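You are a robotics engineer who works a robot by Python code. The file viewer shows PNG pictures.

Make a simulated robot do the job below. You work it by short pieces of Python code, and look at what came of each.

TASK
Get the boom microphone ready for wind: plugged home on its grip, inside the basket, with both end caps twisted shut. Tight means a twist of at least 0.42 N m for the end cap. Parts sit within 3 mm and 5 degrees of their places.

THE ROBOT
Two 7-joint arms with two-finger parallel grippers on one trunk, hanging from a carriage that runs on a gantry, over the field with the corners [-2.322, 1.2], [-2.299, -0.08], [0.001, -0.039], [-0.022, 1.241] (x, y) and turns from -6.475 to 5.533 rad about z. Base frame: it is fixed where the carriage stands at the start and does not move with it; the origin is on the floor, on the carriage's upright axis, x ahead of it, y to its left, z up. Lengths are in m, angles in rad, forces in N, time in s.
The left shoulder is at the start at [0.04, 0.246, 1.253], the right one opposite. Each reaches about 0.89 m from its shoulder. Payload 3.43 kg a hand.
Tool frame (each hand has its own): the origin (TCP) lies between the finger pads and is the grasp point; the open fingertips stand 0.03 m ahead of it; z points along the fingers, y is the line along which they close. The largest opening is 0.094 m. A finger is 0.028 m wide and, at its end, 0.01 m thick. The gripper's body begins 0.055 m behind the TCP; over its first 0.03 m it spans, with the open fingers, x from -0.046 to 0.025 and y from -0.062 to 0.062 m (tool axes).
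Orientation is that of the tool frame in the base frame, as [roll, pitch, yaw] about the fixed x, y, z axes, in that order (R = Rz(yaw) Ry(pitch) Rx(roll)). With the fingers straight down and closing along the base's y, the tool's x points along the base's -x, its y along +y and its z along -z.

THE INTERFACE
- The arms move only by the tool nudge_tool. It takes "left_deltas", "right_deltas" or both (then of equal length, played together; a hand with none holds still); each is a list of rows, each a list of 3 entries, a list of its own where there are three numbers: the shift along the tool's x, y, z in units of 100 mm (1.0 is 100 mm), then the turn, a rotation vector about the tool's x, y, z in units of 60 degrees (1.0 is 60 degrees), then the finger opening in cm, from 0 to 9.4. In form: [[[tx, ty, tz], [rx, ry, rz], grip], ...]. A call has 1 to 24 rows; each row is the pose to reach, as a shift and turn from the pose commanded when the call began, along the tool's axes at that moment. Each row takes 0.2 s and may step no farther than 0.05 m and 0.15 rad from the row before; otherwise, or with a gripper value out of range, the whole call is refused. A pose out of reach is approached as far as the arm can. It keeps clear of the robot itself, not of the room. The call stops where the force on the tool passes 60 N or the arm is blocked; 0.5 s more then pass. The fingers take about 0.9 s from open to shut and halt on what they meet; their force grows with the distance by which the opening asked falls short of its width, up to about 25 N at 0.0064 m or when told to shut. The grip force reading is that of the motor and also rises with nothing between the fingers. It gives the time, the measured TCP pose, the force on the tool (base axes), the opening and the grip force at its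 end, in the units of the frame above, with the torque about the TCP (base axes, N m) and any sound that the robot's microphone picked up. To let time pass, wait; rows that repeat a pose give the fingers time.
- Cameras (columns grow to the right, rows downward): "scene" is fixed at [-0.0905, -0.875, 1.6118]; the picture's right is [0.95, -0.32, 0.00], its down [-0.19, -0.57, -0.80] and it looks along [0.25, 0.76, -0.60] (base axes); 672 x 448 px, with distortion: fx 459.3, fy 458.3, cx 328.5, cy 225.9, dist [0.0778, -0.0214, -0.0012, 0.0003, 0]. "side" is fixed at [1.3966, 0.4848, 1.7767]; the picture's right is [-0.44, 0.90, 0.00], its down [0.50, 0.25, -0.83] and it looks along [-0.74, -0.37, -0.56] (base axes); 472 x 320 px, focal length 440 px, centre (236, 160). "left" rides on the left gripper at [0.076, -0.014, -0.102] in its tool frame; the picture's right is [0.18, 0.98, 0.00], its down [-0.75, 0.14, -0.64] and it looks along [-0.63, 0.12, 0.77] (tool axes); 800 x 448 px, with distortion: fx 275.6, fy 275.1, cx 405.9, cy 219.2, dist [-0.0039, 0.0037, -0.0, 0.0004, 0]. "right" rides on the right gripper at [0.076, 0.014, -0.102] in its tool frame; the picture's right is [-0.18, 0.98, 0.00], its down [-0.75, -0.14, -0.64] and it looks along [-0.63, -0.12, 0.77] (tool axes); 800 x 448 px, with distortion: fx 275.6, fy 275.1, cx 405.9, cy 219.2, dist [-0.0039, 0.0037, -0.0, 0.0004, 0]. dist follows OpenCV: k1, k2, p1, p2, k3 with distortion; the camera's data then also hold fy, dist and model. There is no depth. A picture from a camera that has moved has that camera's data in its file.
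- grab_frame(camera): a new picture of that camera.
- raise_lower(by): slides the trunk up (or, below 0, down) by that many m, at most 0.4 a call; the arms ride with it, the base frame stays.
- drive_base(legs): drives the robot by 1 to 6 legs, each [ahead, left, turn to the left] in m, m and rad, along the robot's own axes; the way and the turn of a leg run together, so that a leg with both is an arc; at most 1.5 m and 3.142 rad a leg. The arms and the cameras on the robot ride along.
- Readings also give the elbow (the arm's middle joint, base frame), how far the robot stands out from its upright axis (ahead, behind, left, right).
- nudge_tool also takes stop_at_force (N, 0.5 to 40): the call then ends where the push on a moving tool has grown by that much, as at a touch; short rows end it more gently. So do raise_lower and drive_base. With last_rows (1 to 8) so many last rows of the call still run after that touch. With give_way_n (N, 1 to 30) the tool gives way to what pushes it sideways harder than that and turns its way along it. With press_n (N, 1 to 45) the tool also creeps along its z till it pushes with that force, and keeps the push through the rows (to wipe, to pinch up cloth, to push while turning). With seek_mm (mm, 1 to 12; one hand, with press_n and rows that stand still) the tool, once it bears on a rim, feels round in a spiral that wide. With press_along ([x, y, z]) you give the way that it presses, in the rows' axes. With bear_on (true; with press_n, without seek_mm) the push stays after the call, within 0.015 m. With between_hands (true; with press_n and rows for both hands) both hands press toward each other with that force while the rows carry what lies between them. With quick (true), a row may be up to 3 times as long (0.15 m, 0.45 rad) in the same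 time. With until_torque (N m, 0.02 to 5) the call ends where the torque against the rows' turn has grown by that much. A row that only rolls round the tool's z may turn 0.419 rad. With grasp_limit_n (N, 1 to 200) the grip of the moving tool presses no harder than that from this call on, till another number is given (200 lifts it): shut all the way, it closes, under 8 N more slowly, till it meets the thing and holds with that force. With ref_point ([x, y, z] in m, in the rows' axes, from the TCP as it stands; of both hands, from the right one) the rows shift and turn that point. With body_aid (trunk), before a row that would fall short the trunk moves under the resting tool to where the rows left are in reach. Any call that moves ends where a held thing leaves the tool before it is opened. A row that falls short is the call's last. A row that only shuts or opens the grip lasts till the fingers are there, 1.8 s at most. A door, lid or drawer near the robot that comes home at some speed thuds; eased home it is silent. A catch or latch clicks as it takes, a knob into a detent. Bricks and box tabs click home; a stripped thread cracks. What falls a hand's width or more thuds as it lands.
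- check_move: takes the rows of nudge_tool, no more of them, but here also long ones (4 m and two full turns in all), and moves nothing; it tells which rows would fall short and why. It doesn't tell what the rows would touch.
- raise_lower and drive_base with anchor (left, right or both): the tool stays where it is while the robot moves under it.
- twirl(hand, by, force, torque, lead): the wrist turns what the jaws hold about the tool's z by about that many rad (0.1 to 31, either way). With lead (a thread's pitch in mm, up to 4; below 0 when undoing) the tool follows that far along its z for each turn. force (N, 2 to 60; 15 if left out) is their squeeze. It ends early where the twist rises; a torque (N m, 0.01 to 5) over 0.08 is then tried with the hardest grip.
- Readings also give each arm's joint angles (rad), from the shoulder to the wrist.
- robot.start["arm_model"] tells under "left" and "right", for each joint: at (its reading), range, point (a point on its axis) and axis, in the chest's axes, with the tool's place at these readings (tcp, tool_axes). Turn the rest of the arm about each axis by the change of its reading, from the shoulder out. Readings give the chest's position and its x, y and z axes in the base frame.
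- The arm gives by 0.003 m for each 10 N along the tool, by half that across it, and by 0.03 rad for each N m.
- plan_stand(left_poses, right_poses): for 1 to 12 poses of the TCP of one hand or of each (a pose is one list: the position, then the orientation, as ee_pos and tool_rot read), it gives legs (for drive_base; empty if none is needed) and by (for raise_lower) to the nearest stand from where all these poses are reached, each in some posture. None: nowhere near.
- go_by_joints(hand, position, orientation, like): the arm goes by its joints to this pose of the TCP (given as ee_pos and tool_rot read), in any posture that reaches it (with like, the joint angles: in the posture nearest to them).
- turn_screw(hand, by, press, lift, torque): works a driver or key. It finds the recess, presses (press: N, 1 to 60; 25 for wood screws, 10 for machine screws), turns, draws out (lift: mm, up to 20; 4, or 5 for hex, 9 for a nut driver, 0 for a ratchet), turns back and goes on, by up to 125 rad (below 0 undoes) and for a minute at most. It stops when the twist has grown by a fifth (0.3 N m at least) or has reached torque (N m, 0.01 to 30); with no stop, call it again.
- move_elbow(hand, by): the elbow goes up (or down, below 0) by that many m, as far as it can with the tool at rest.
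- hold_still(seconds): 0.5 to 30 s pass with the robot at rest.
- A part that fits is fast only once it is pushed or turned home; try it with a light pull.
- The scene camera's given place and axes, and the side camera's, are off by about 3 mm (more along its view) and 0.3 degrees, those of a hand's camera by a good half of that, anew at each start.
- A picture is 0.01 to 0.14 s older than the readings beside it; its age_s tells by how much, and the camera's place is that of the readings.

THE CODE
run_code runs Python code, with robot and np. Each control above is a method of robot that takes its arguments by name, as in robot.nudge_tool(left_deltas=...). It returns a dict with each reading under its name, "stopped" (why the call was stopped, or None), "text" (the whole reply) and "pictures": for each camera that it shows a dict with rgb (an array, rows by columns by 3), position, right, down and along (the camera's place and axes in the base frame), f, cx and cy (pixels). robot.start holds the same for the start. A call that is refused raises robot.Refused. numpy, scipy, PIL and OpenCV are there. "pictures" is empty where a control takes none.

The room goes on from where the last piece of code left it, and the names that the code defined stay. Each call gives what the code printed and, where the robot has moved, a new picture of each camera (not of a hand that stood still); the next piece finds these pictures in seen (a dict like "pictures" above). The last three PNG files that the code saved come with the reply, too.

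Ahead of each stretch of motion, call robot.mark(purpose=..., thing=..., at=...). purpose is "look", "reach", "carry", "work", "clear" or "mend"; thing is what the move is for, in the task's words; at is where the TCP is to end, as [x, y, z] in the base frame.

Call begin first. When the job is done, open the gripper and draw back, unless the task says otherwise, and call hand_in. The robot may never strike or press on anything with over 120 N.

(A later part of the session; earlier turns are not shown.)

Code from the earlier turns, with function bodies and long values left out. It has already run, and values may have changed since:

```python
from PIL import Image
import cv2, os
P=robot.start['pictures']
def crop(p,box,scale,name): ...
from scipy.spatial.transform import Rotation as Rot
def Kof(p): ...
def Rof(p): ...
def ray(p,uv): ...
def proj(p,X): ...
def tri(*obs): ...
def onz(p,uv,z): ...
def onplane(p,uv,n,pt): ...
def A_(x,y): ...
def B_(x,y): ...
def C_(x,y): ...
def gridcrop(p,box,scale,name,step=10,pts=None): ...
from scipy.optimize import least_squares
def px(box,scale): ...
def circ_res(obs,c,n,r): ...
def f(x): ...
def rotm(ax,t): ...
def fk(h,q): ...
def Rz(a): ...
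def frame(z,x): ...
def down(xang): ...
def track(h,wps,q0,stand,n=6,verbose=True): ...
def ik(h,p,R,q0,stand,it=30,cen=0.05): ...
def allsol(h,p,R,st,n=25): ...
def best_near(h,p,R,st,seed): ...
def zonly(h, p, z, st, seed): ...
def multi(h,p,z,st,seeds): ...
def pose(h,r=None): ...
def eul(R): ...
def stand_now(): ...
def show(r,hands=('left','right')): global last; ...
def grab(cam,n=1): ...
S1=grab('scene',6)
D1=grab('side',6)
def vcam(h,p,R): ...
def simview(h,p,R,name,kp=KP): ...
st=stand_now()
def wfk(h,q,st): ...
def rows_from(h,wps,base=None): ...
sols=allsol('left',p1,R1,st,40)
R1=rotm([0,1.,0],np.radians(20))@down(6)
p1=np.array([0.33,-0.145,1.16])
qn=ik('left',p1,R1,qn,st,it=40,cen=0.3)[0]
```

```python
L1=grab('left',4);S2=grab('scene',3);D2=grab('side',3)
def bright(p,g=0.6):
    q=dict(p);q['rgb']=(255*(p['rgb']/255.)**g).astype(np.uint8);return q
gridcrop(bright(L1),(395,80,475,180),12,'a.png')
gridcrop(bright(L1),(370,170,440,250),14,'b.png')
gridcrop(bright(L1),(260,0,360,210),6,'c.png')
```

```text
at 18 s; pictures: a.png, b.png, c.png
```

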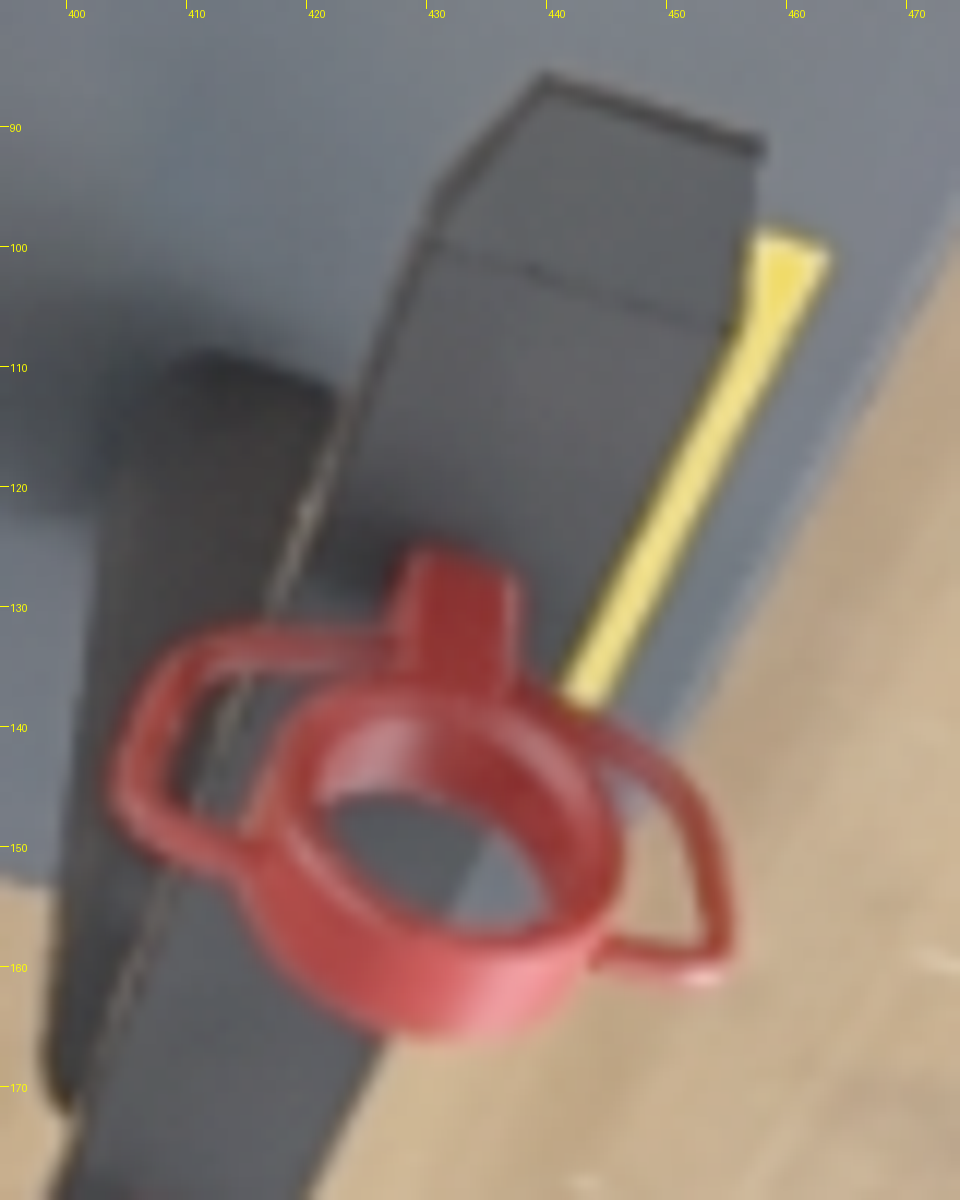

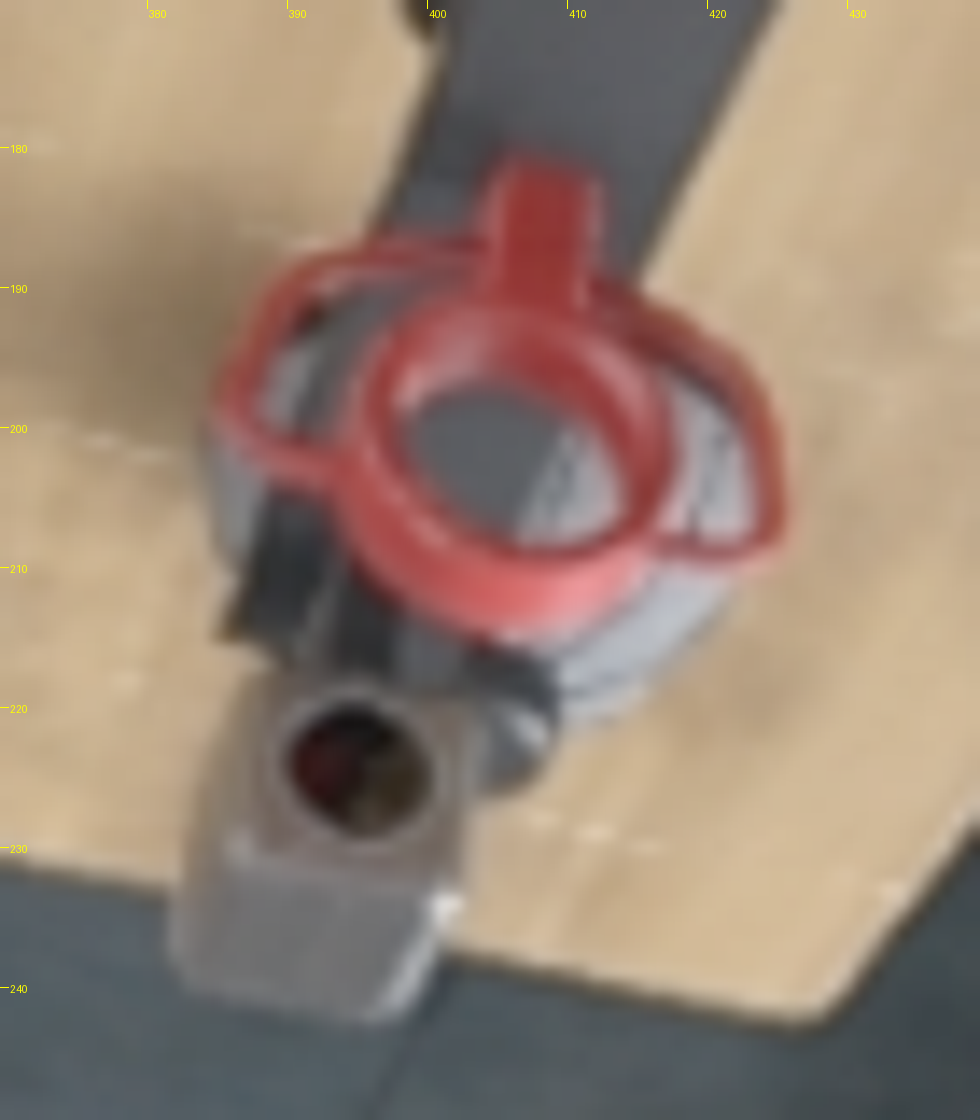

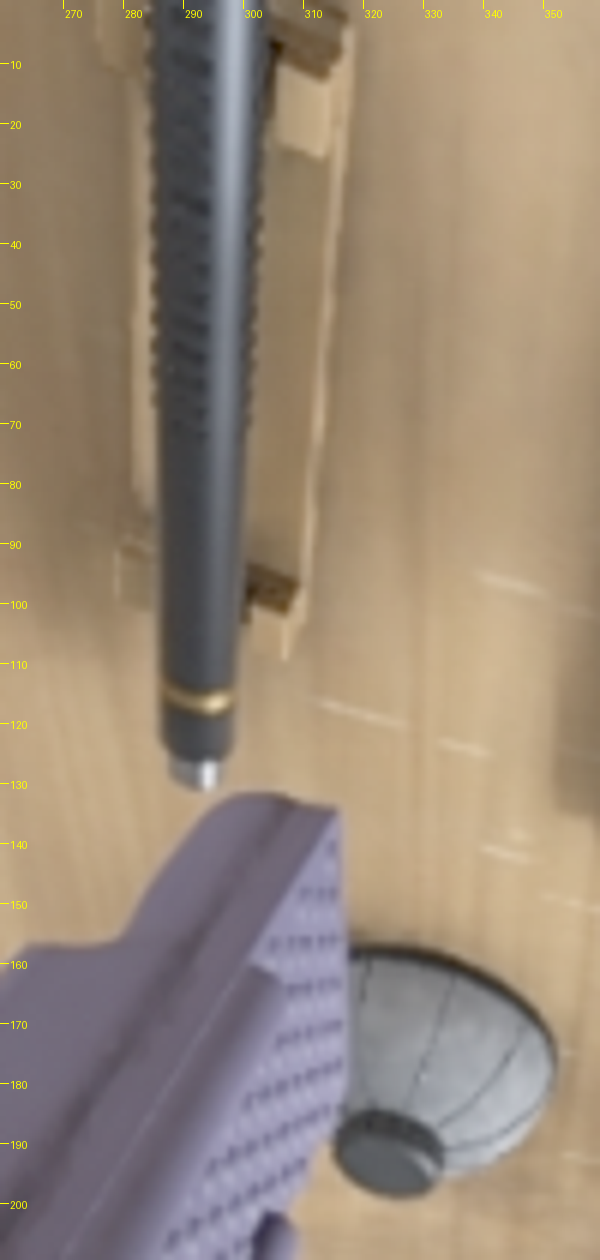

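```python
print(seen.keys())
R1pic=grab('right',3)
def rect(p,z,xr,yr,res=0.001):
    xs=np.arange(xr[0],xr[1],res);ys=np.arange(yr[1],yr[0],-res)
    X,Y=np.meshgrid(xs,ys);pts=np.c_[X.ravel(),Y.ravel(),np.full(X.size,z)]
    uv=fproj(p,pts).astype(np.float32).reshape(len(ys),len(xs),2)
    return cv2.remap(p['rgb'],uv[...,0],uv[...,1],cv2.INTER_CUBIC)
def fproj(p,X):
    X=np.atleast_2d(np.array(X,float));K,d=Kof(p);c=(X-p['position'])@Rof(p).T
    zc=np.where(c[:,2]>1e-3,c[:,2],1e-3)
    x=np.clip(c[:,0]/zc,-3,3);y=np.clip(c[:,1]/zc,-3,3);r2=x*x+y*y;k=1+d[0]*r2+d[1]*r2**2+d[4]*r2**3
    xd=x*k+2*d[2]*x*y+d[3]*(r2+2*x*x);yd=y*k+d[2]*(r2+2*y*y)+2*d[3]*x*y
    return np.c_[K[0,0]*xd+K[0,2],K[1,1]*yd+K[1,2]]
proj=fproj
ims=[rect(p,0.887,(-0.3,0.5),(-0.4,0.35)) for p in (S1,L1,D1,R1pic)]
Image.fromarray(np.vstack([np.hstack(ims[:2]),np.hstack(ims[2:])])).save('a.png')
```

```text
dict_keys(['scene', 'right', 'left', 'side'])
at 18 s; pictures: a.png
```

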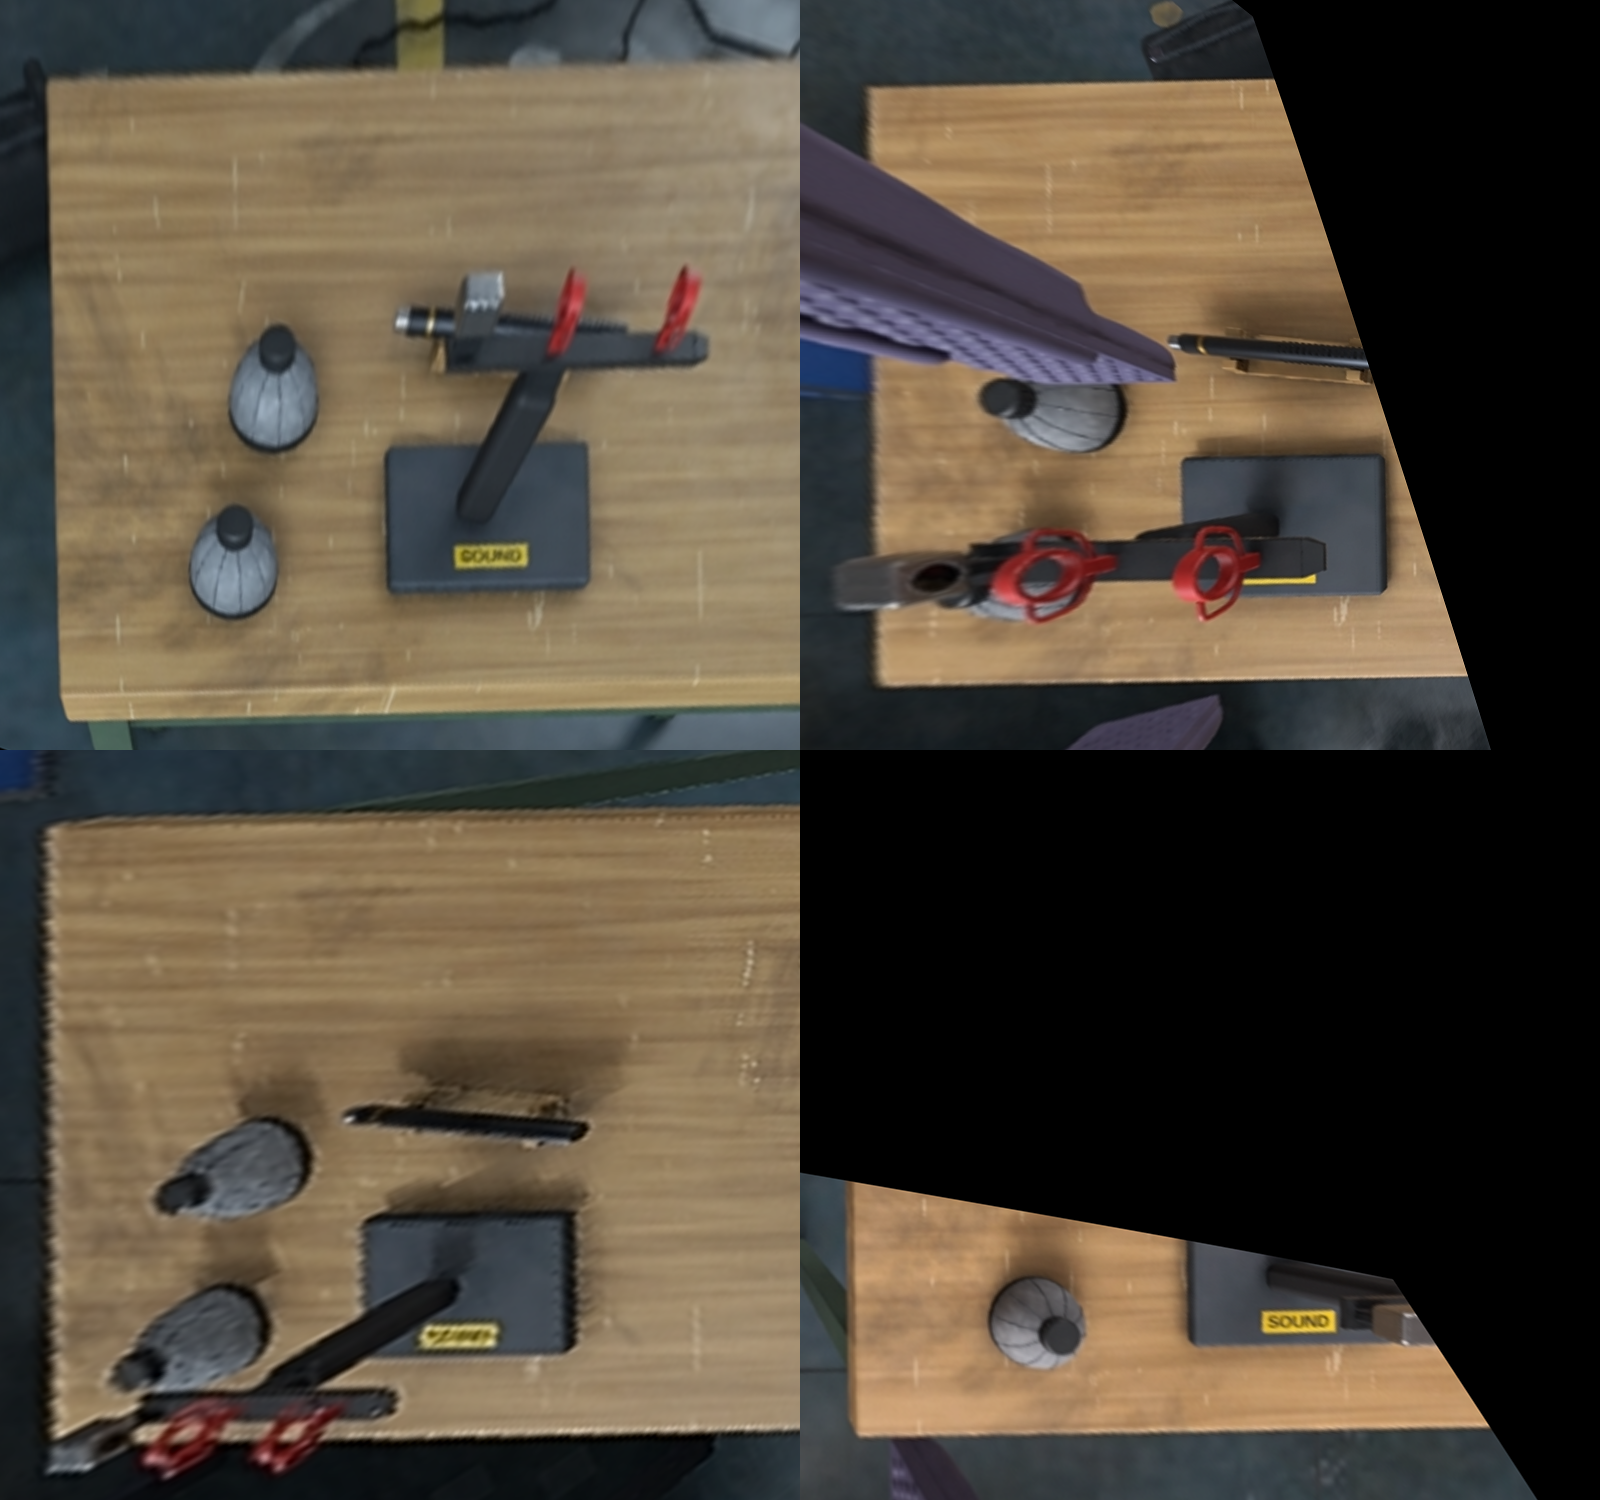

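```python
print(R1.T@(L1['position']-p1),'\n',Rof(L1)@R1)
pm,Rm=pose('left');print(Rm.T@(L1['position']-pm),'\n',Rof(L1)@Rm)
def adj(p,d):
    # d: 3 shifts (m) and 3 turns (rad) in the camera's own axes
    q=dict(p);R=Rot.from_matrix(Rof(p)).as_matrix();q['position']=np.array(p['position'])+R.T@d[:3]
    q['right'],q['down'],q['along']=Rot.from_rotvec(d[3:6]).as_matrix().T@R;return q
def woodmask(p):
    hsv=cv2.cvtColor(cv2.GaussianBlur(p['rgb'],(3,3),0),cv2.COLOR_RGB2HSV)
    m=((hsv[...,0]>8)&(hsv[...,0]<24)&(hsv[...,1]>30)&(hsv[...,2]>60)).astype(np.uint8)
    m=cv2.morphologyEx(m,cv2.MORPH_CLOSE,np.ones((3,3)));m[:2]=0;m[-2:]=0;m[:,:2]=0;m[:,-2:]=0
    return cv2.erode(m,np.ones((7,7)))
XR,YR,RES=(-0.23,0.93),(-0.31,0.26),0.0015
gx=np.arange(XR[0],XR[1],RES);gy=np.arange(YR[1],YR[0],-RES);GX,GY=np.meshgrid(gx,gy)
excl=((GX>0.05)&(GX<0.36)&(GY>-0.06)&(GY<0.09))
def hp(p,z,mask):
    uv=fproj(p,np.c_[GX.ravel(),GY.ravel(),np.full(GX.size,z)]).astype(np.float32).reshape(*GX.shape,2)
    g=np.log(p['rgb'].astype(np.float32).mean(2)+5)
    im=cv2.remap(g,uv[...,0],uv[...,1],cv2.INTER_CUBIC);m=cv2.remap(mask,uv[...,0],uv[...,1],cv2.INTER_NEAREST).astype(np.float32)*~excl
    bl=lambda a,s:cv2.GaussianBlur(a,(0,0),s)
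    o=bl(im*m,1.3)/(bl(m,1.3)+1e-6)-bl(im*m,6)/(bl(m,6)+1e-6)
    return (o*m).astype(np.float32),m
def match(pa,pb,z,sr=8,w=22):
    A,ma=hp(pa,z,woodmask(pa));B,mb=hp(pb,z,woodmask(pb));out=[]
    for i in range(w+sr,A.shape[0]-w-sr,w):
        for j in range(w+sr,A.shape[1]-w-sr,w):
            if ma[i-w:i+w,j-w:j+w].mean()<.85 or mb[i-w:i+w,j-w:j+w].mean()<.85: continue
            r=cv2.matchTemplate(B[i-w-sr:i+w+sr,j-w-sr:j+w+sr],A[i-w:i+w,j-w:j+w],cv2.TM_CCOEFF_NORMED)
            a,b=np.unravel_index(r.argmax(),r.shape)
            if r[a,b]<.6 or a in(0,2*sr) or b in(0,2*sr): continue
            g=np.array([r[a,b+1]-r[a,b-1],r[a+1,b]-r[a-1,b]])/2
            hxy=(r[a+1,b+1]+r[a-1,b-1]-r[a+1,b-1]-r[a-1,b+1])/4
            H=-np.array([[r[a,b+1]+r[a,b-1]-2*r[a,b],hxy],[hxy,r[a+1,b]+r[a-1,b]-2*r[a,b]]])
            if np.linalg.eigvalsh(H)[0]<=1e-3: continue
            d=np.linalg.solve(H,g)
            if abs(d).max()>1.5: continue
            d+=[b-sr,a-sr];Xa=np.array([gx[j],gy[i],z]);Xb=Xa+[d[0]*RES,-d[1]*RES,0]
            Hw=H*np.array([[1,-1],[-1,1]]);W=np.linalg.cholesky(Hw/(1.02-r[a,b])).T
            out.append((fproj(pa,Xa)[0],fproj(pb,Xb)[0],W,Xb-Xa,r[a,b]))
    return out
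VIEWS={'S':(S1,'scene'),'D':(D1,'side'),'L0':(P['left'],'left'),'R0':(P['right'],'right'),'L1':(L1,'left'),'R1':(R1pic,'right')}
CAL={c:np.zeros(6) for c in ('scene','side','left','right')};VD={};ZT=0.883
def cal(p,c): return adj(p,CAL[c])
def rays(p,uv):
    K,d=Kof(p);n=cv2.undistortPoints(np.array(uv,float).reshape(-1,1,2),K,d)[:,0]
    return np.c_[n,np.ones(len(n))]@Rof(p)
def onzs(p,uv,z):
    v=rays(p,uv);return p['position']+v*((z-p['position'][2])/v[:,2])[:,None]
def vw(k): return adj(VIEWS[k][0],CAL[VIEWS[k][1]]+VD.get(k,0))
def calibrate(pairs,sr=8,extra=None):
    global ZT
    M={pr:match(vw(pr[0]),vw(pr[1]),ZT,sr) for pr in pairs};M={k:v for k,v in M.items() if len(v)>2}
    print({k:(len(v),np.round(np.median([m[3] for m in v],0)[:2]*1000,1).tolist()) for k,v in M.items()})
    cs=list(CAL);hv=[k for k in VIEWS if VIEWS[k][1] in('left','right')]
    sg=np.r_[[.002,.002,.004,.004,.004,.004]*2,[.0012,.0012,.002,.0022,.0022,.0022]*2,[.0004]*3*1,[.001]*3]
    sg=np.r_[sg[:24],np.tile(sg[24:],len(hv))]
    def unpack(x):
        global ZT
        v=x[1:]*sg;ZT=x[0]
        for i,c in enumerate(cs): CAL[c]=v[6*i:6*i+6]
        for i,k in enumerate(hv): VD[k]=v[24+6*i:30+6*i]
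    arr={k:(np.array([m[0] for m in v]),np.array([m[1] for m in v]),np.array([m[2] for m in v])) for k,v in M.items()}
    def f(x):
        unpack(x);r=[x[1:]]
        for (a,b),(ua,ub,W) in arr.items():
            d=(onzs(vw(a),ua,ZT)-onzs(vw(b),ub,ZT))[:,:2]/RES
            e=np.einsum('nij,nj->ni',W,d).ravel()*3
            r.append(np.sign(e)*np.sqrt(2*np.log1p(e*e/2)))
        if extra: r.append(extra())
        return np.concatenate(r)
    x0=np.r_[ZT,np.concatenate([CAL[c] for c in cs]+[VD.get(k,np.zeros(6)) for k in hv])/sg]
    r=least_squares(f,x0,x_scale=np.r_[0.001,np.ones(len(sg))]);unpack(r.x)
    cov=np.linalg.inv(r.jac.T@r.jac)
    print('ZT',ZT,'+-',np.sqrt(cov[0,0]),'rms',np.sqrt(np.mean(r.fun[len(sg):]**2)))
    for c in CAL: print(c,np.round(CAL[c]*1000,1))
    for c in VD: print(c,np.round(VD[c]*1000,1))
PAIRS=[('S','D'),('S','L0'),('S','R0'),('S','L1'),('S','R1'),('D','L0'),('D','R0'),('D','L1'),('L1','R1'),('L0','R0')]
calibrate(PAIRS,9);calibrate(PAIRS,4)
```

```text
[ 0.0771 -0.0153 -0.1031] 
 [[ 0.1853  0.9827 -0.0011]
 [-0.7556  0.1417 -0.6395]
 [-0.6282  0.1194  0.7688]]
[ 0.0777 -0.0149 -0.1037] 
 [[ 0.1856  0.9826 -0.0003]
 [-0.7536  0.1421 -0.6418]
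 [-0.6305  0.1193  0.7669]]
{('S', 'D'): (187, [-9.6, -10.3]), ('S', 'L0'): (43, [-7.8, -5.4]), ('S', 'R0'): (99, [-5.5, -6.5]), ('S', 'L1'): (47, [6.6, -8.2]), ('S', 'R1'): (15, [0.3, 1.9]), ('D', 'L0'): (48, [3.0, 4.6]), ('D', 'R0'): (84, [3.9, 5.2]), ('D', 'L1'): (13, [11.9, -0.4]), ('L1', 'R1'): (5, [-8.1, 2.7]), ('L0', 'R0'): (27, [-0.7, -0.5])}
ZT 0.8806335264262115 +- 0.0010560830400257527 rms 0.5546531693076173
scene [-0.2 -1.1  2.4 -5.3  1.2  4.5]
side [-1.7  0.9  0.3 -4.1  1.1 -1. ]
left [ 1.4  0.9 -1.4 -1.3 -1.7 -0.6]
right [-0.1 -0.9  2.3 -3.6 -0.5 -1. ]
L0 [ 0.3  0.1 -0.1  0.2 -0.1 -0.2]
R0 [-0.3 -0.1  0.  -0.6 -0.7 -0.6]
L1 [-0.1  0.   0.1 -0.5 -0.2  0.1]
R1 [ 0.3  0.   0.1 -0.1  0.6  0.4]
{('S', 'D'): (213, [-0.1, -0.0]), ('S', 'L0'): (32, [-0.1, -0.1]), ('S', 'R0'): (96, [0.0, -0.0]), ('S', 'L1'): (52, [0.0, 0.1]), ('S', 'R1'): (13, [-0.1, -0.0]), ('D', 'L0'): (50, [-0.0, -0.0]), ('D', 'R0'): (86, [-0.1, 0.0]), ('D', 'L1'): (45, [0.0, 0.1]), ('L1', 'R1'): (5, [-0.4, -0.0]), ('L0', 'R0'): (26, [-0.1, -0.0])}
ZT 0.8809542073405 +- 0.0010391601152162846 rms 0.44701428547731265
scene [-0.  -0.9  2.7 -4.8  1.   4.5]
side [-0.9  1.4  0.5 -3.6  0.8 -0.7]
left [ 1.6  1.  -1.4 -1.5 -1.9 -0.7]
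right [-0.  -0.7  2.  -3.5 -0.3 -0.8]
L0 [ 0.3  0.1 -0.1  0.1  0.   0. ]
R0 [-0.3 -0.1  0.1 -0.6 -0.8 -0.6]
L1 [-0.1  0.   0.1 -0.4 -0.4 -0.2]
R1 [ 0.3  0.   0.  -0.1  0.7  0.5]
at 18 s; pictures: none, as the robot has not moved
```

```python
a=px((395,80),12);b=px((370,170),14);a2=px((275,195),9);d2=px((195,90),20)
Lc,Sc,Dc=vw('L1'),vw('S'),vw('D')
print('tip -y',tri((Lc,a(760,160)),(Sc,a2(1153,262))))
print('tip +y',tri((Lc,a(547,97)),(Sc,a2(1128,226))))
print('cham -y',tri((Lc,a(738,333)),(Sc,a2(1122,283))))
print('cham +y',tri((Lc,a(435,243)),(Sc,a2(1080,226))))
print('sock hole',tri((Lc,b(360,770)),(Dc,d2(655,268))))
print('sock top front -y',tri((Lc,b(450,900)),(Sc,a2(425,290)),(Dc,d2(610,210))))
print('sock top rear -y',tri((Lc,b(385,1018)),(Sc,a2(318,315)),(Dc,d2(672,150))))
print('sock top front +y',tri((Lc,b(238,850)),(Sc,a2(400,238))))
r2f=[(Lc,a(*q)) for q in [(315,790),(335,745),(400,718),(470,730),(540,785),(580,860),(560,915),(490,935),(420,915),(350,860)]]
r2b=[(Lc,a(*q)) for q in [(330,805),(400,792),(470,810),(520,850),(550,905)]]
r1f=[(Lc,b(*q)) for q in [(397,410),(415,365),(480,335),(550,350),(610,400),(637,470),(620,525),(550,548),(470,530),(415,475)]]
r1b=[(Lc,b(*q)) for q in [(420,405),(480,382),(550,395),(600,445),(622,500)]]
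skp=[(Lc,b(*q)) for q in [(287,762),(310,718),(355,703),(405,722),(432,772),(410,822),(365,837),(315,815)]]
for zz in (1.054,1.056,1.058,1.06):
    def f(x):
        o=np.array([x[0],x[1],zz]);u=np.array([np.cos(x[2]),np.sin(x[2]),0])
        return np.r_[circ_res(r2f,o,u,x[3]),circ_res(r2b,o-u*x[4],u,x[3]),circ_res(r1f,o-u*x[5],u,x[3]),circ_res(r1b,o-u*(x[5]+x[4]),u,x[3]),circ_res(skp,o-u*x[6],u,x[7])]
    o0=onz(Lc,a(448,826),zz)
    r=least_squares(f,[o0[0],o0[1],0.02,0.0105,0.008,0.084,0.145,0.007],x_scale=0.001);print(zz,r.x,np.sqrt(np.mean(r.fun**2)))
# red centroids
def redc(p,box):
    im=p['rgb'][box[1]:box[3],box[0]:box[2]].astype(float);w=np.clip((im[...,0]-im[...,1])/(im[...,0]+10)-0.3,0,.2)
    yy,xx=np.mgrid[box[1]:box[3],box[0]:box[2]];return (xx*w).sum()/w.sum(),(yy*w).sum()/w.sum()
for bs,bd,bl in [((375,200,395,230),(200,115,217,130),(400,120,460,170)),((338,210,357,238),(212,103,228,117),(380,176,430,218))]:
    print(tri((Sc,redc(S1,bs)),(Dc,redc(D1,bd)),(Lc,redc(L1,bl))))
```

```text
tip -y (array([ 0.3085, -0.1813,  1.0266]), [0.0005, 0.0005])
tip +y (array([ 0.3087, -0.1663,  1.027 ]), [0.0, 0.0])
cham -y (array([ 0.297 , -0.186 ,  1.0272]), [0.0006, 0.0006])
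cham +y (array([ 0.297 , -0.1632,  1.028 ]), [0.0006, 0.0006])
sock hole (array([ 0.1295, -0.1765,  1.0579]), [0.0007, 0.0007])
sock top front -y (array([ 0.1266, -0.1869,  1.0669]), [0.0003, 0.0004, 0.0003])
sock top rear -y (array([ 0.1014, -0.1874,  1.0674]), [0.0003, 0.0005, 0.0002])
sock top front +y (array([ 0.1272, -0.1667,  1.067 ]), [0.0002, 0.0002])
1.054 [ 0.2697 -0.1754  0.0151  0.0102  0.007   0.0871  0.1455  0.007 ] 0.30143092723011056
1.056 [ 0.2716 -0.1748  0.0151  0.0101  0.0069  0.0861  0.1439  0.0069] 0.30143092721273185
1.058 [ 0.2735 -0.1742  0.0151  0.0099  0.0068  0.0851  0.1422  0.0069] 0.3014309271975264
1.06 [ 0.2753 -0.1737  0.0151  0.0098  0.0068  0.0841  0.1406  0.0068] 0.3014309271974823
(array([ 0.2689, -0.1756,  1.0534]), [0.0011, 0.0028, 0.0028])
(array([ 0.1844, -0.1771,  1.0521]), [0.0011, 0.0026, 0.003])
at 18 s; pictures: none, as the robot has not moved
```

```python
from scipy.ndimage import map_coordinates
def samp(p,uv,ch=None):
    im=p['rgb'].astype(float);im=im.mean(2) if ch is None else ch(im)
    uv=np.array(uv);return map_coordinates(im,[uv[...,1],uv[...,0]],order=1,mode='nearest')
def sil_pts(p,A,B,r,ts):
    # the two outline points of a cylinder at fractions ts
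    A=np.array(A);B=np.array(B);u=(B-A)/np.linalg.norm(B-A);out=[]
    for t in ts:
        X=A+(B-A)*t;w=p['position']-X;w-=u*(w@u);dist=np.linalg.norm(w);w/=dist;n=np.cross(u,w);s=r/dist
        out.append([X+r*(s*w+np.sqrt(1-s*s)*n),X+r*(s*w-np.sqrt(1-s*s)*n)])
    return np.array(out)
def find_edges(p,A,B,r,ts,sides=(0,1),sr=3,ch=None,sign=1,thr=8):
    P3=sil_pts(p,A,B,r,ts);out=[]
    for t,pp in zip(ts,P3):
        q=fproj(p,pp);X=np.array(A)+(np.array(B)-A)*t;dd=np.diff(fproj(p,[X,X+(np.array(B)-A)*0.01]),axis=0)[0];dd/=np.linalg.norm(dd);n=np.array([-dd[1],dd[0]])
        for s in sides:
            nn=n*np.sign((q[s]-q[1-s])@n);ss=np.arange(-sr,sr+.01,.1)
            pr=np.mean([samp(p,q[s]+ss[:,None]*nn+dd*k,ch) for k in(-1,0,1)],0)
            g=np.gradient(cv2.GaussianBlur(pr[None],(0,0),4)[0])*10;g=abs(g) if sign==0 else g*sign
            i=g.argmax()
            if g[i]>thr and 2<i<len(ss)-3: out.append((p,q[s]+ss[i]*nn))
    return out
def cyl_res(obs,A,B,r):
    u=(np.array(B)-A);u=u/np.linalg.norm(u);out=[]
    for p,uv in obs:
        o,v=ray(p,uv);n=np.cross(u,v);n/=np.linalg.norm(n);dist=np.linalg.norm(np.cross(o-A,u))/np.linalg.norm(np.cross(u,v))
        out.append((abs((o-A)@n)-r)/dist*p['f'])
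    return np.array(out)
c=px((260,0),6);b2=px((185,90),10)
tipM,e=tri((Lc,c(197,782)),(Sc,a2(97,395)),(Dc,b2(903,560)));print(tipM,e)
gold,e=tri((Lc,c(197,692)),(Sc,a2(217,380)));print(gold,e)
A=tipM.copy();B=onz(Dc,b2(610,858),A[2]);print(B)
for it in range(2):
    obs=find_edges(Lc,A,B,0.0095,np.r_[np.linspace(.08,.2,6),np.linspace(.3,.7,10)],sr=3)+find_edges(Dc,A,B,0.0095,np.linspace(.15,.95,20),sr=2)+find_edges(Sc,A,B,0.0095,np.linspace(.075,.22,6),sr=2)
    f=lambda x:cyl_res(obs,np.array([A[0],x[0],x[2]]),np.array([B[0],x[1],x[2]]),x[3])
    r=least_squares(f,[A[1],B[1],A[2],0.0095],x_scale=.001,loss='soft_l1',f_scale=.3);print(r.x,len(obs),np.round(r.fun,1))
    A[1],B[1],A[2],B[2]=r.x[0],r.x[1],r.x[2],r.x[2]
print(A,B,np.linalg.norm(B-A),np.degrees(np.arctan2(B[1]-A[1],B[0]-A[0])))
print('shoulder',onz(Sc,a2(138,390),A[2]),'tip',onz(Sc,a2(92,395),A[2]),'front',onz(Sc,a2(868,262),A[2]+0.006))
print('rest posts',onz(Lc,c(305,145),0.905),onz(Lc,c(300,20),0.885),onz(Lc,c(270,640),0.905),onz(Dc,b2(637,780),0.905))
micA,micB=A.copy(),B.copy()
```

```text
[0.0905 0.0008 0.9059] [0.0013, 0.0005, 0.001]
[ 0.1228 -0.0032  0.9074] [0.0018, 0.0018]
[ 0.3107 -0.0159  0.9059]
[ 0.0021 -0.0172  0.9033  0.0091] 82 [-0.1 -0.1 -0.1  0.   0.4  0.1 -0.2  0.   0.1  0.1  0.1  0.  -0.6 -0.7  0.1 -0.   0.1 -0.   0.4  0.1  0.3  0.5  0.7  0.5  0.6  0.4  0.3  0.4  0.7  0.4 -0.4
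 -0.4 -0.2 -0.4 -0.2  0.3 -0.2  0.2 -0.3 -0.3 -0.3 -0.4 -0.2 -0.3 -0.2 -0.3 -0.3 -0.3 -0.3 -0.2  0.  -0.1 -0.1 -0.1 -0.4 -0.2 -0.4 -0.2 -0.3 -0.2 -0.2 -0.2
 -0.3 -0.1 -0.7 -0.1 -0.8 -0.1 -0.7 -0.1 -0.   0.1 -0.3  0.1 -0.1 -0.1  0.2  0.4 -0.2  0.2 -0.   0.1]
[ 0.0021 -0.0172  0.9033  0.0091] 83 [-0.1 -0.   0.1  0.1  0.4  0.1 -0.2  0.1  0.1  0.   0.2  0.  -0.5 -0.3 -0.7  0.1 -0.1  0.1 -0.1  0.5  0.5  0.3  0.5  0.5  0.4  0.5  0.4  0.3  0.3  0.7  0.3
 -0.5 -0.4 -0.2 -0.5 -0.2  0.5 -0.3  0.1 -0.2 -0.4 -0.3 -0.4 -0.2 -0.4 -0.2 -0.3 -0.4 -0.3 -0.2 -0.2 -0.1 -0.2 -0.2 -0.2 -0.6 -0.2 -0.4 -0.2 -0.3 -0.2 -0.2
 -0.2 -0.2 -0.2 -0.8 -0.1 -0.8 -0.2 -0.7 -0.2 -0.   0.1 -0.3  0.2 -0.1 -0.   0.2  0.3 -0.2  0.2 -0.   0.1]
[0.0905 0.0021 0.9033] [ 0.3107 -0.0172  0.9033] 0.2211154308687896 -5.0104671705278845
shoulder [0.1027 0.002  0.9033] tip [0.0902 0.0039 0.9033] front [ 0.312  -0.0159  0.9093]
rest posts [ 0.2563 -0.0303  0.905 ] [ 0.2666 -0.0242  0.885 ] [ 0.1413 -0.0195  0.905 ] [ 0.2641 -0.0275  0.905 ]
at 18 s; pictures: none, as the robot has not moved
```

```python
from scipy.interpolate import PchipInterpolator
CMD={'left':[p1.copy(),R1.copy(),9.4],'right':[*pose('right'),9.4]}
def plan(h,wps,vmax=0.035,wmax=0.12,n=None,ease=True,nmin=2):
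    p0,R0,g0=CMD[h];W=[(np.array(p0),R0,g0)]+[(np.array(w[0],float),w[1],w[2]) for w in wps]
    seg=[max(np.linalg.norm(b[0]-a[0])/vmax,np.linalg.norm(Rot.from_matrix(a[1].T@b[1]).as_rotvec())/wmax,1e-3) for a,b in zip(W,W[1:])]
    s=np.r_[0,np.cumsum(seg)]
    from scipy.spatial.transform import Slerp
    from scipy.interpolate import CubicSpline
    Pp=np.array([w[0] for w in W])
    if len(W)>2:
        from scipy.interpolate import CubicHermiteSpline
        dP=PchipInterpolator(s,Pp).derivative()(s);dP[0]=(Pp[1]-Pp[0])/seg[0];dP[-1]=(Pp[-1]-Pp[-2])/seg[-1]
        fp=CubicHermiteSpline(s,Pp,dP)
    else: fp=lambda t:Pp[0]+(Pp[1]-Pp[0])*(t/s[-1])
    fr=Slerp(s,Rot.from_matrix([w[1] for w in W]))
    N=n or max(nmin,int(np.ceil(s[-1]))+(1 if ease else 0))
    while True:
        w=np.ones(N)
        if ease and N>3: w[0]=.6;w[-1]=.45;w[-2]=.85
        ts=np.minimum(np.cumsum(w)/w.sum()*s[-1],s[-1])
        out=[(np.array(fp(t)),fr(t).as_matrix(),float(np.interp(t,s,[w_[2] for w_ in W]))) for t in ts]
        pr=[W[0]]+out
        ok=all(np.linalg.norm(b[0]-a[0])<0.0485 and np.linalg.norm(Rot.from_matrix(a[1].T@b[1]).as_rotvec())<0.146 for a,b in zip(pr,pr[1:]))
        if ok or n: return out
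        N+=1
def rows(h,path): return rows_from(h,path,base=(CMD[h][0],CMD[h][1]))
def run(paths,quiet=False,**kw):
    N=max(len(p) for p in paths.values());paths={h:p+[p[-1]]*(N-len(p)) for h,p in paths.items()}
    for i in range(0,N,24):
        r=robot.nudge_tool(**{h+'_deltas':rows(h,p[i:i+24]) for h,p in paths.items()},**kw)
        for h,p in paths.items(): CMD[h]=list(p[i:i+24][-1])
        if r['stopped']: break
    show(r,tuple(paths))
    for h in paths:
        pm,Rm=pose(h);print(h,'meas-cmd mm',np.round((pm-CMD[h][0])*1000,1),'mrad',np.round(Rot.from_matrix(Rm@CMD[h][1].T).as_rotvec()*1000,1))
        if r['stopped'] or 'press_n' in kw or 'give_way_n' in kw: CMD[h][0],CMD[h][1]=pm,Rm
    return r
def chk(paths):
    kw={}
    for h,p in paths.items():
        idx=np.unique(np.linspace(0,len(p)-1,min(24,len(p))).round().astype(int));kw[h+'_deltas']=rows(h,[p[i] for i in idx])
    print(robot.check_move(**kw)['text'])
um=(micB-micA)/np.linalg.norm(micB-micA)
gm=micB-um*0.022;gm[2]=0.904
Rg=down(-5)
pre=gm+[0,0,0.075]
path=plan('left',[(gm+[0.012,-0.04,0.16],rotm([0,1.,0],np.radians(6))@down(-2),5.0),(pre,Rg,4.5)])
print(len(path));chk({'left':path})
robot.mark(purpose='reach',thing='microphone',at=(gm+[0,0,0.014]).tolist())
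run({'left':path});
```

```text
8
every row is in reach
t 19.9 stopped None
left pos [0.2859, -0.0157, 0.9776] rot [3.14, 0.003, -0.088] F [-0.3, -0.1, -0.5] T [-0.03, 0.02, -0.03] gap 0.0457 0.0 q [1.484, 1.11, -2.169, 2.276, -1.042, -0.45, 0.948]
  > left joints allow a turn about the tool's z of: [4.014, -2.094]
chest [-0.008, 0.2541, 1.4131] [-0.0081, 0.2532, -1.557]
left meas-cmd mm [-2.9 -0.4 -1.4] mrad [-1.3  3.1 -0.7]
at 20 s; pictures: scene, left, side
```

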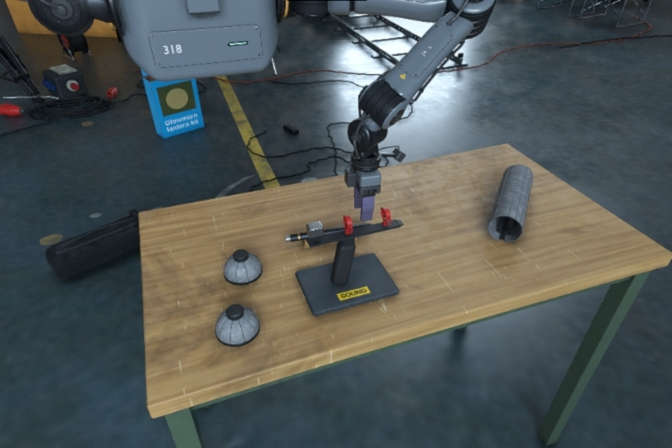

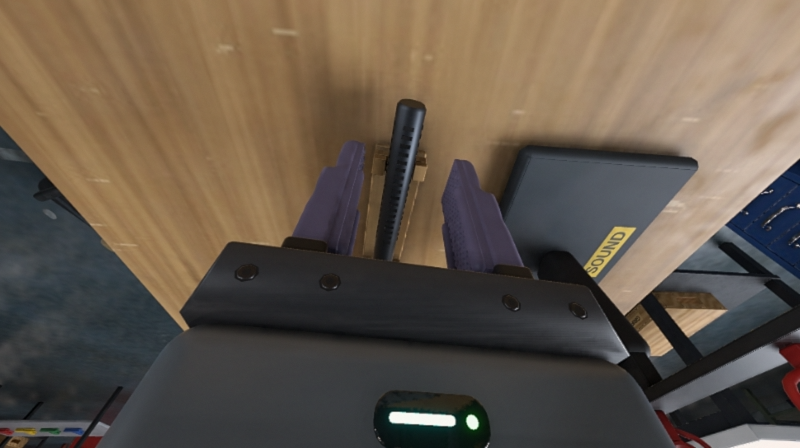

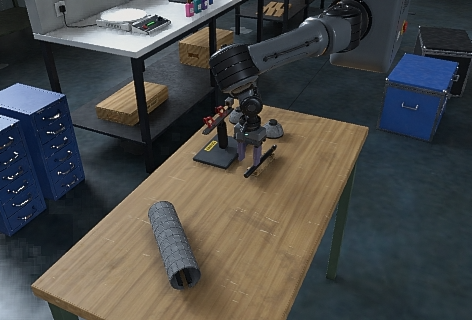

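```python
L2=grab('left',3);VIEWS['L2']=(L2,'left')
print(CMD['left'][1].T@(L2['position']-CMD['left'][0]));pm,Rm=pose('left');print(Rm.T@(L2['position']-pm))
src=open(__file__).read() if False else None
def calibrate(pairs,sr=8,extra=None,sv=(.0008,.002)):
    global ZT
    M={pr:match(vw(pr[0]),vw(pr[1]),ZT,sr) for pr in pairs};M={k:v for k,v in M.items() if len(v)>2}
    print({k:len(v) for k,v in M.items()})
    cs=list(CAL);hv=[k for k in VIEWS if VIEWS[k][1] in('left','right')]
    sg=np.r_[[.002,.002,.004,.004,.004,.004]*2,[.0012,.0012,.002,.0022,.0022,.0022]*2,np.tile([sv[0]]*3+[sv[1]]*3,len(hv))]
    def unpack(x):
        global ZT
        v=x[1:]*sg;ZT=x[0]
        for i,c in enumerate(cs): CAL[c]=v[6*i:6*i+6]
        for i,k in enumerate(hv): VD[k]=v[24+6*i:30+6*i]
    arr={k:(np.array([m[0] for m in v]),np.array([m[1] for m in v]),np.array([m[2] for m in v])) for k,v in M.items()}
    def f(x):
        unpack(x);r=[x[1:]];V={k:vw(k) for k in VIEWS}
        for (a,b),(ua,ub,W) in arr.items():
            d=(onzs(V[a],ua,ZT)-onzs(V[b],ub,ZT))[:,:2]/RES
            e=np.einsum('nij,nj->ni',W,d).ravel()*4
            r.append(np.sign(e)*np.sqrt(2*np.log1p(e*e/2)))
        if extra: r.append(extra(V))
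        return np.concatenate(r)
    x0=np.r_[ZT,np.concatenate([CAL[c] for c in cs]+[VD.get(k,np.zeros(6)) for k in hv])/sg]
    r=least_squares(f,x0,x_scale=np.r_[0.001,np.ones(len(sg))]);unpack(r.x)
    cov=np.linalg.inv(r.jac.T@r.jac)
    print('ZT',ZT,'+-',np.sqrt(cov[0,0]),'rms',np.sqrt(np.mean(r.fun[len(sg):]**2)))
    for c in CAL: print(c,np.round(CAL[c]*1000,1))
    for c in VD: print(c,np.round(VD[c]*1000,1))
PAIRS+=[('S','L2'),('D','L2'),('L1','L2')]
calibrate(PAIRS,5)
gridcrop(bright(L2),(330,85,490,275),6,'a.png')
gridcrop(bright(L2),(490,130,800,400),4,'b.png',20)
```

```text
[ 0.0754 -0.0144 -0.1023]
[ 0.078 -0.015 -0.104]
{('S', 'D'): 216, ('S', 'L0'): 32, ('S', 'R0'): 97, ('S', 'L1'): 52, ('S', 'R1'): 14, ('D', 'L0'): 50, ('D', 'R0'): 85, ('D', 'L1'): 46, ('L1', 'R1'): 5, ('L0', 'R0'): 26, ('S', 'L2'): 24, ('D', 'L2'): 23, ('L1', 'L2'): 3}
ZT 0.8819183720776443 +- 0.0010613388235862595 rms 0.5705602419735428
scene [ 0.2 -1.5  3.6 -4.7  1.   4.7]
side [-0.9  1.1  1.8 -3.3  0.9 -0.2]
left [ 1.1  1.2 -1.2 -1.2 -1.3 -0.7]
right [ 0.4 -0.4  1.7 -2.5 -0.3 -0.6]
L0 [ 0.5  0.2 -0.4  0.5 -1.2  0.3]
R0 [-0.3 -0.2 -0.1 -1.8 -0.9 -0.9]
L1 [ 0.1  0.1 -0.5 -0.9 -1.  -0.3]
R1 [ 0.5  0.1  0.3 -0.3  0.7  0.5]
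L2 [-0.2  0.2  0.7 -0.6  1.1 -0.6]
at 20 s; pictures: a.png, b.png
```

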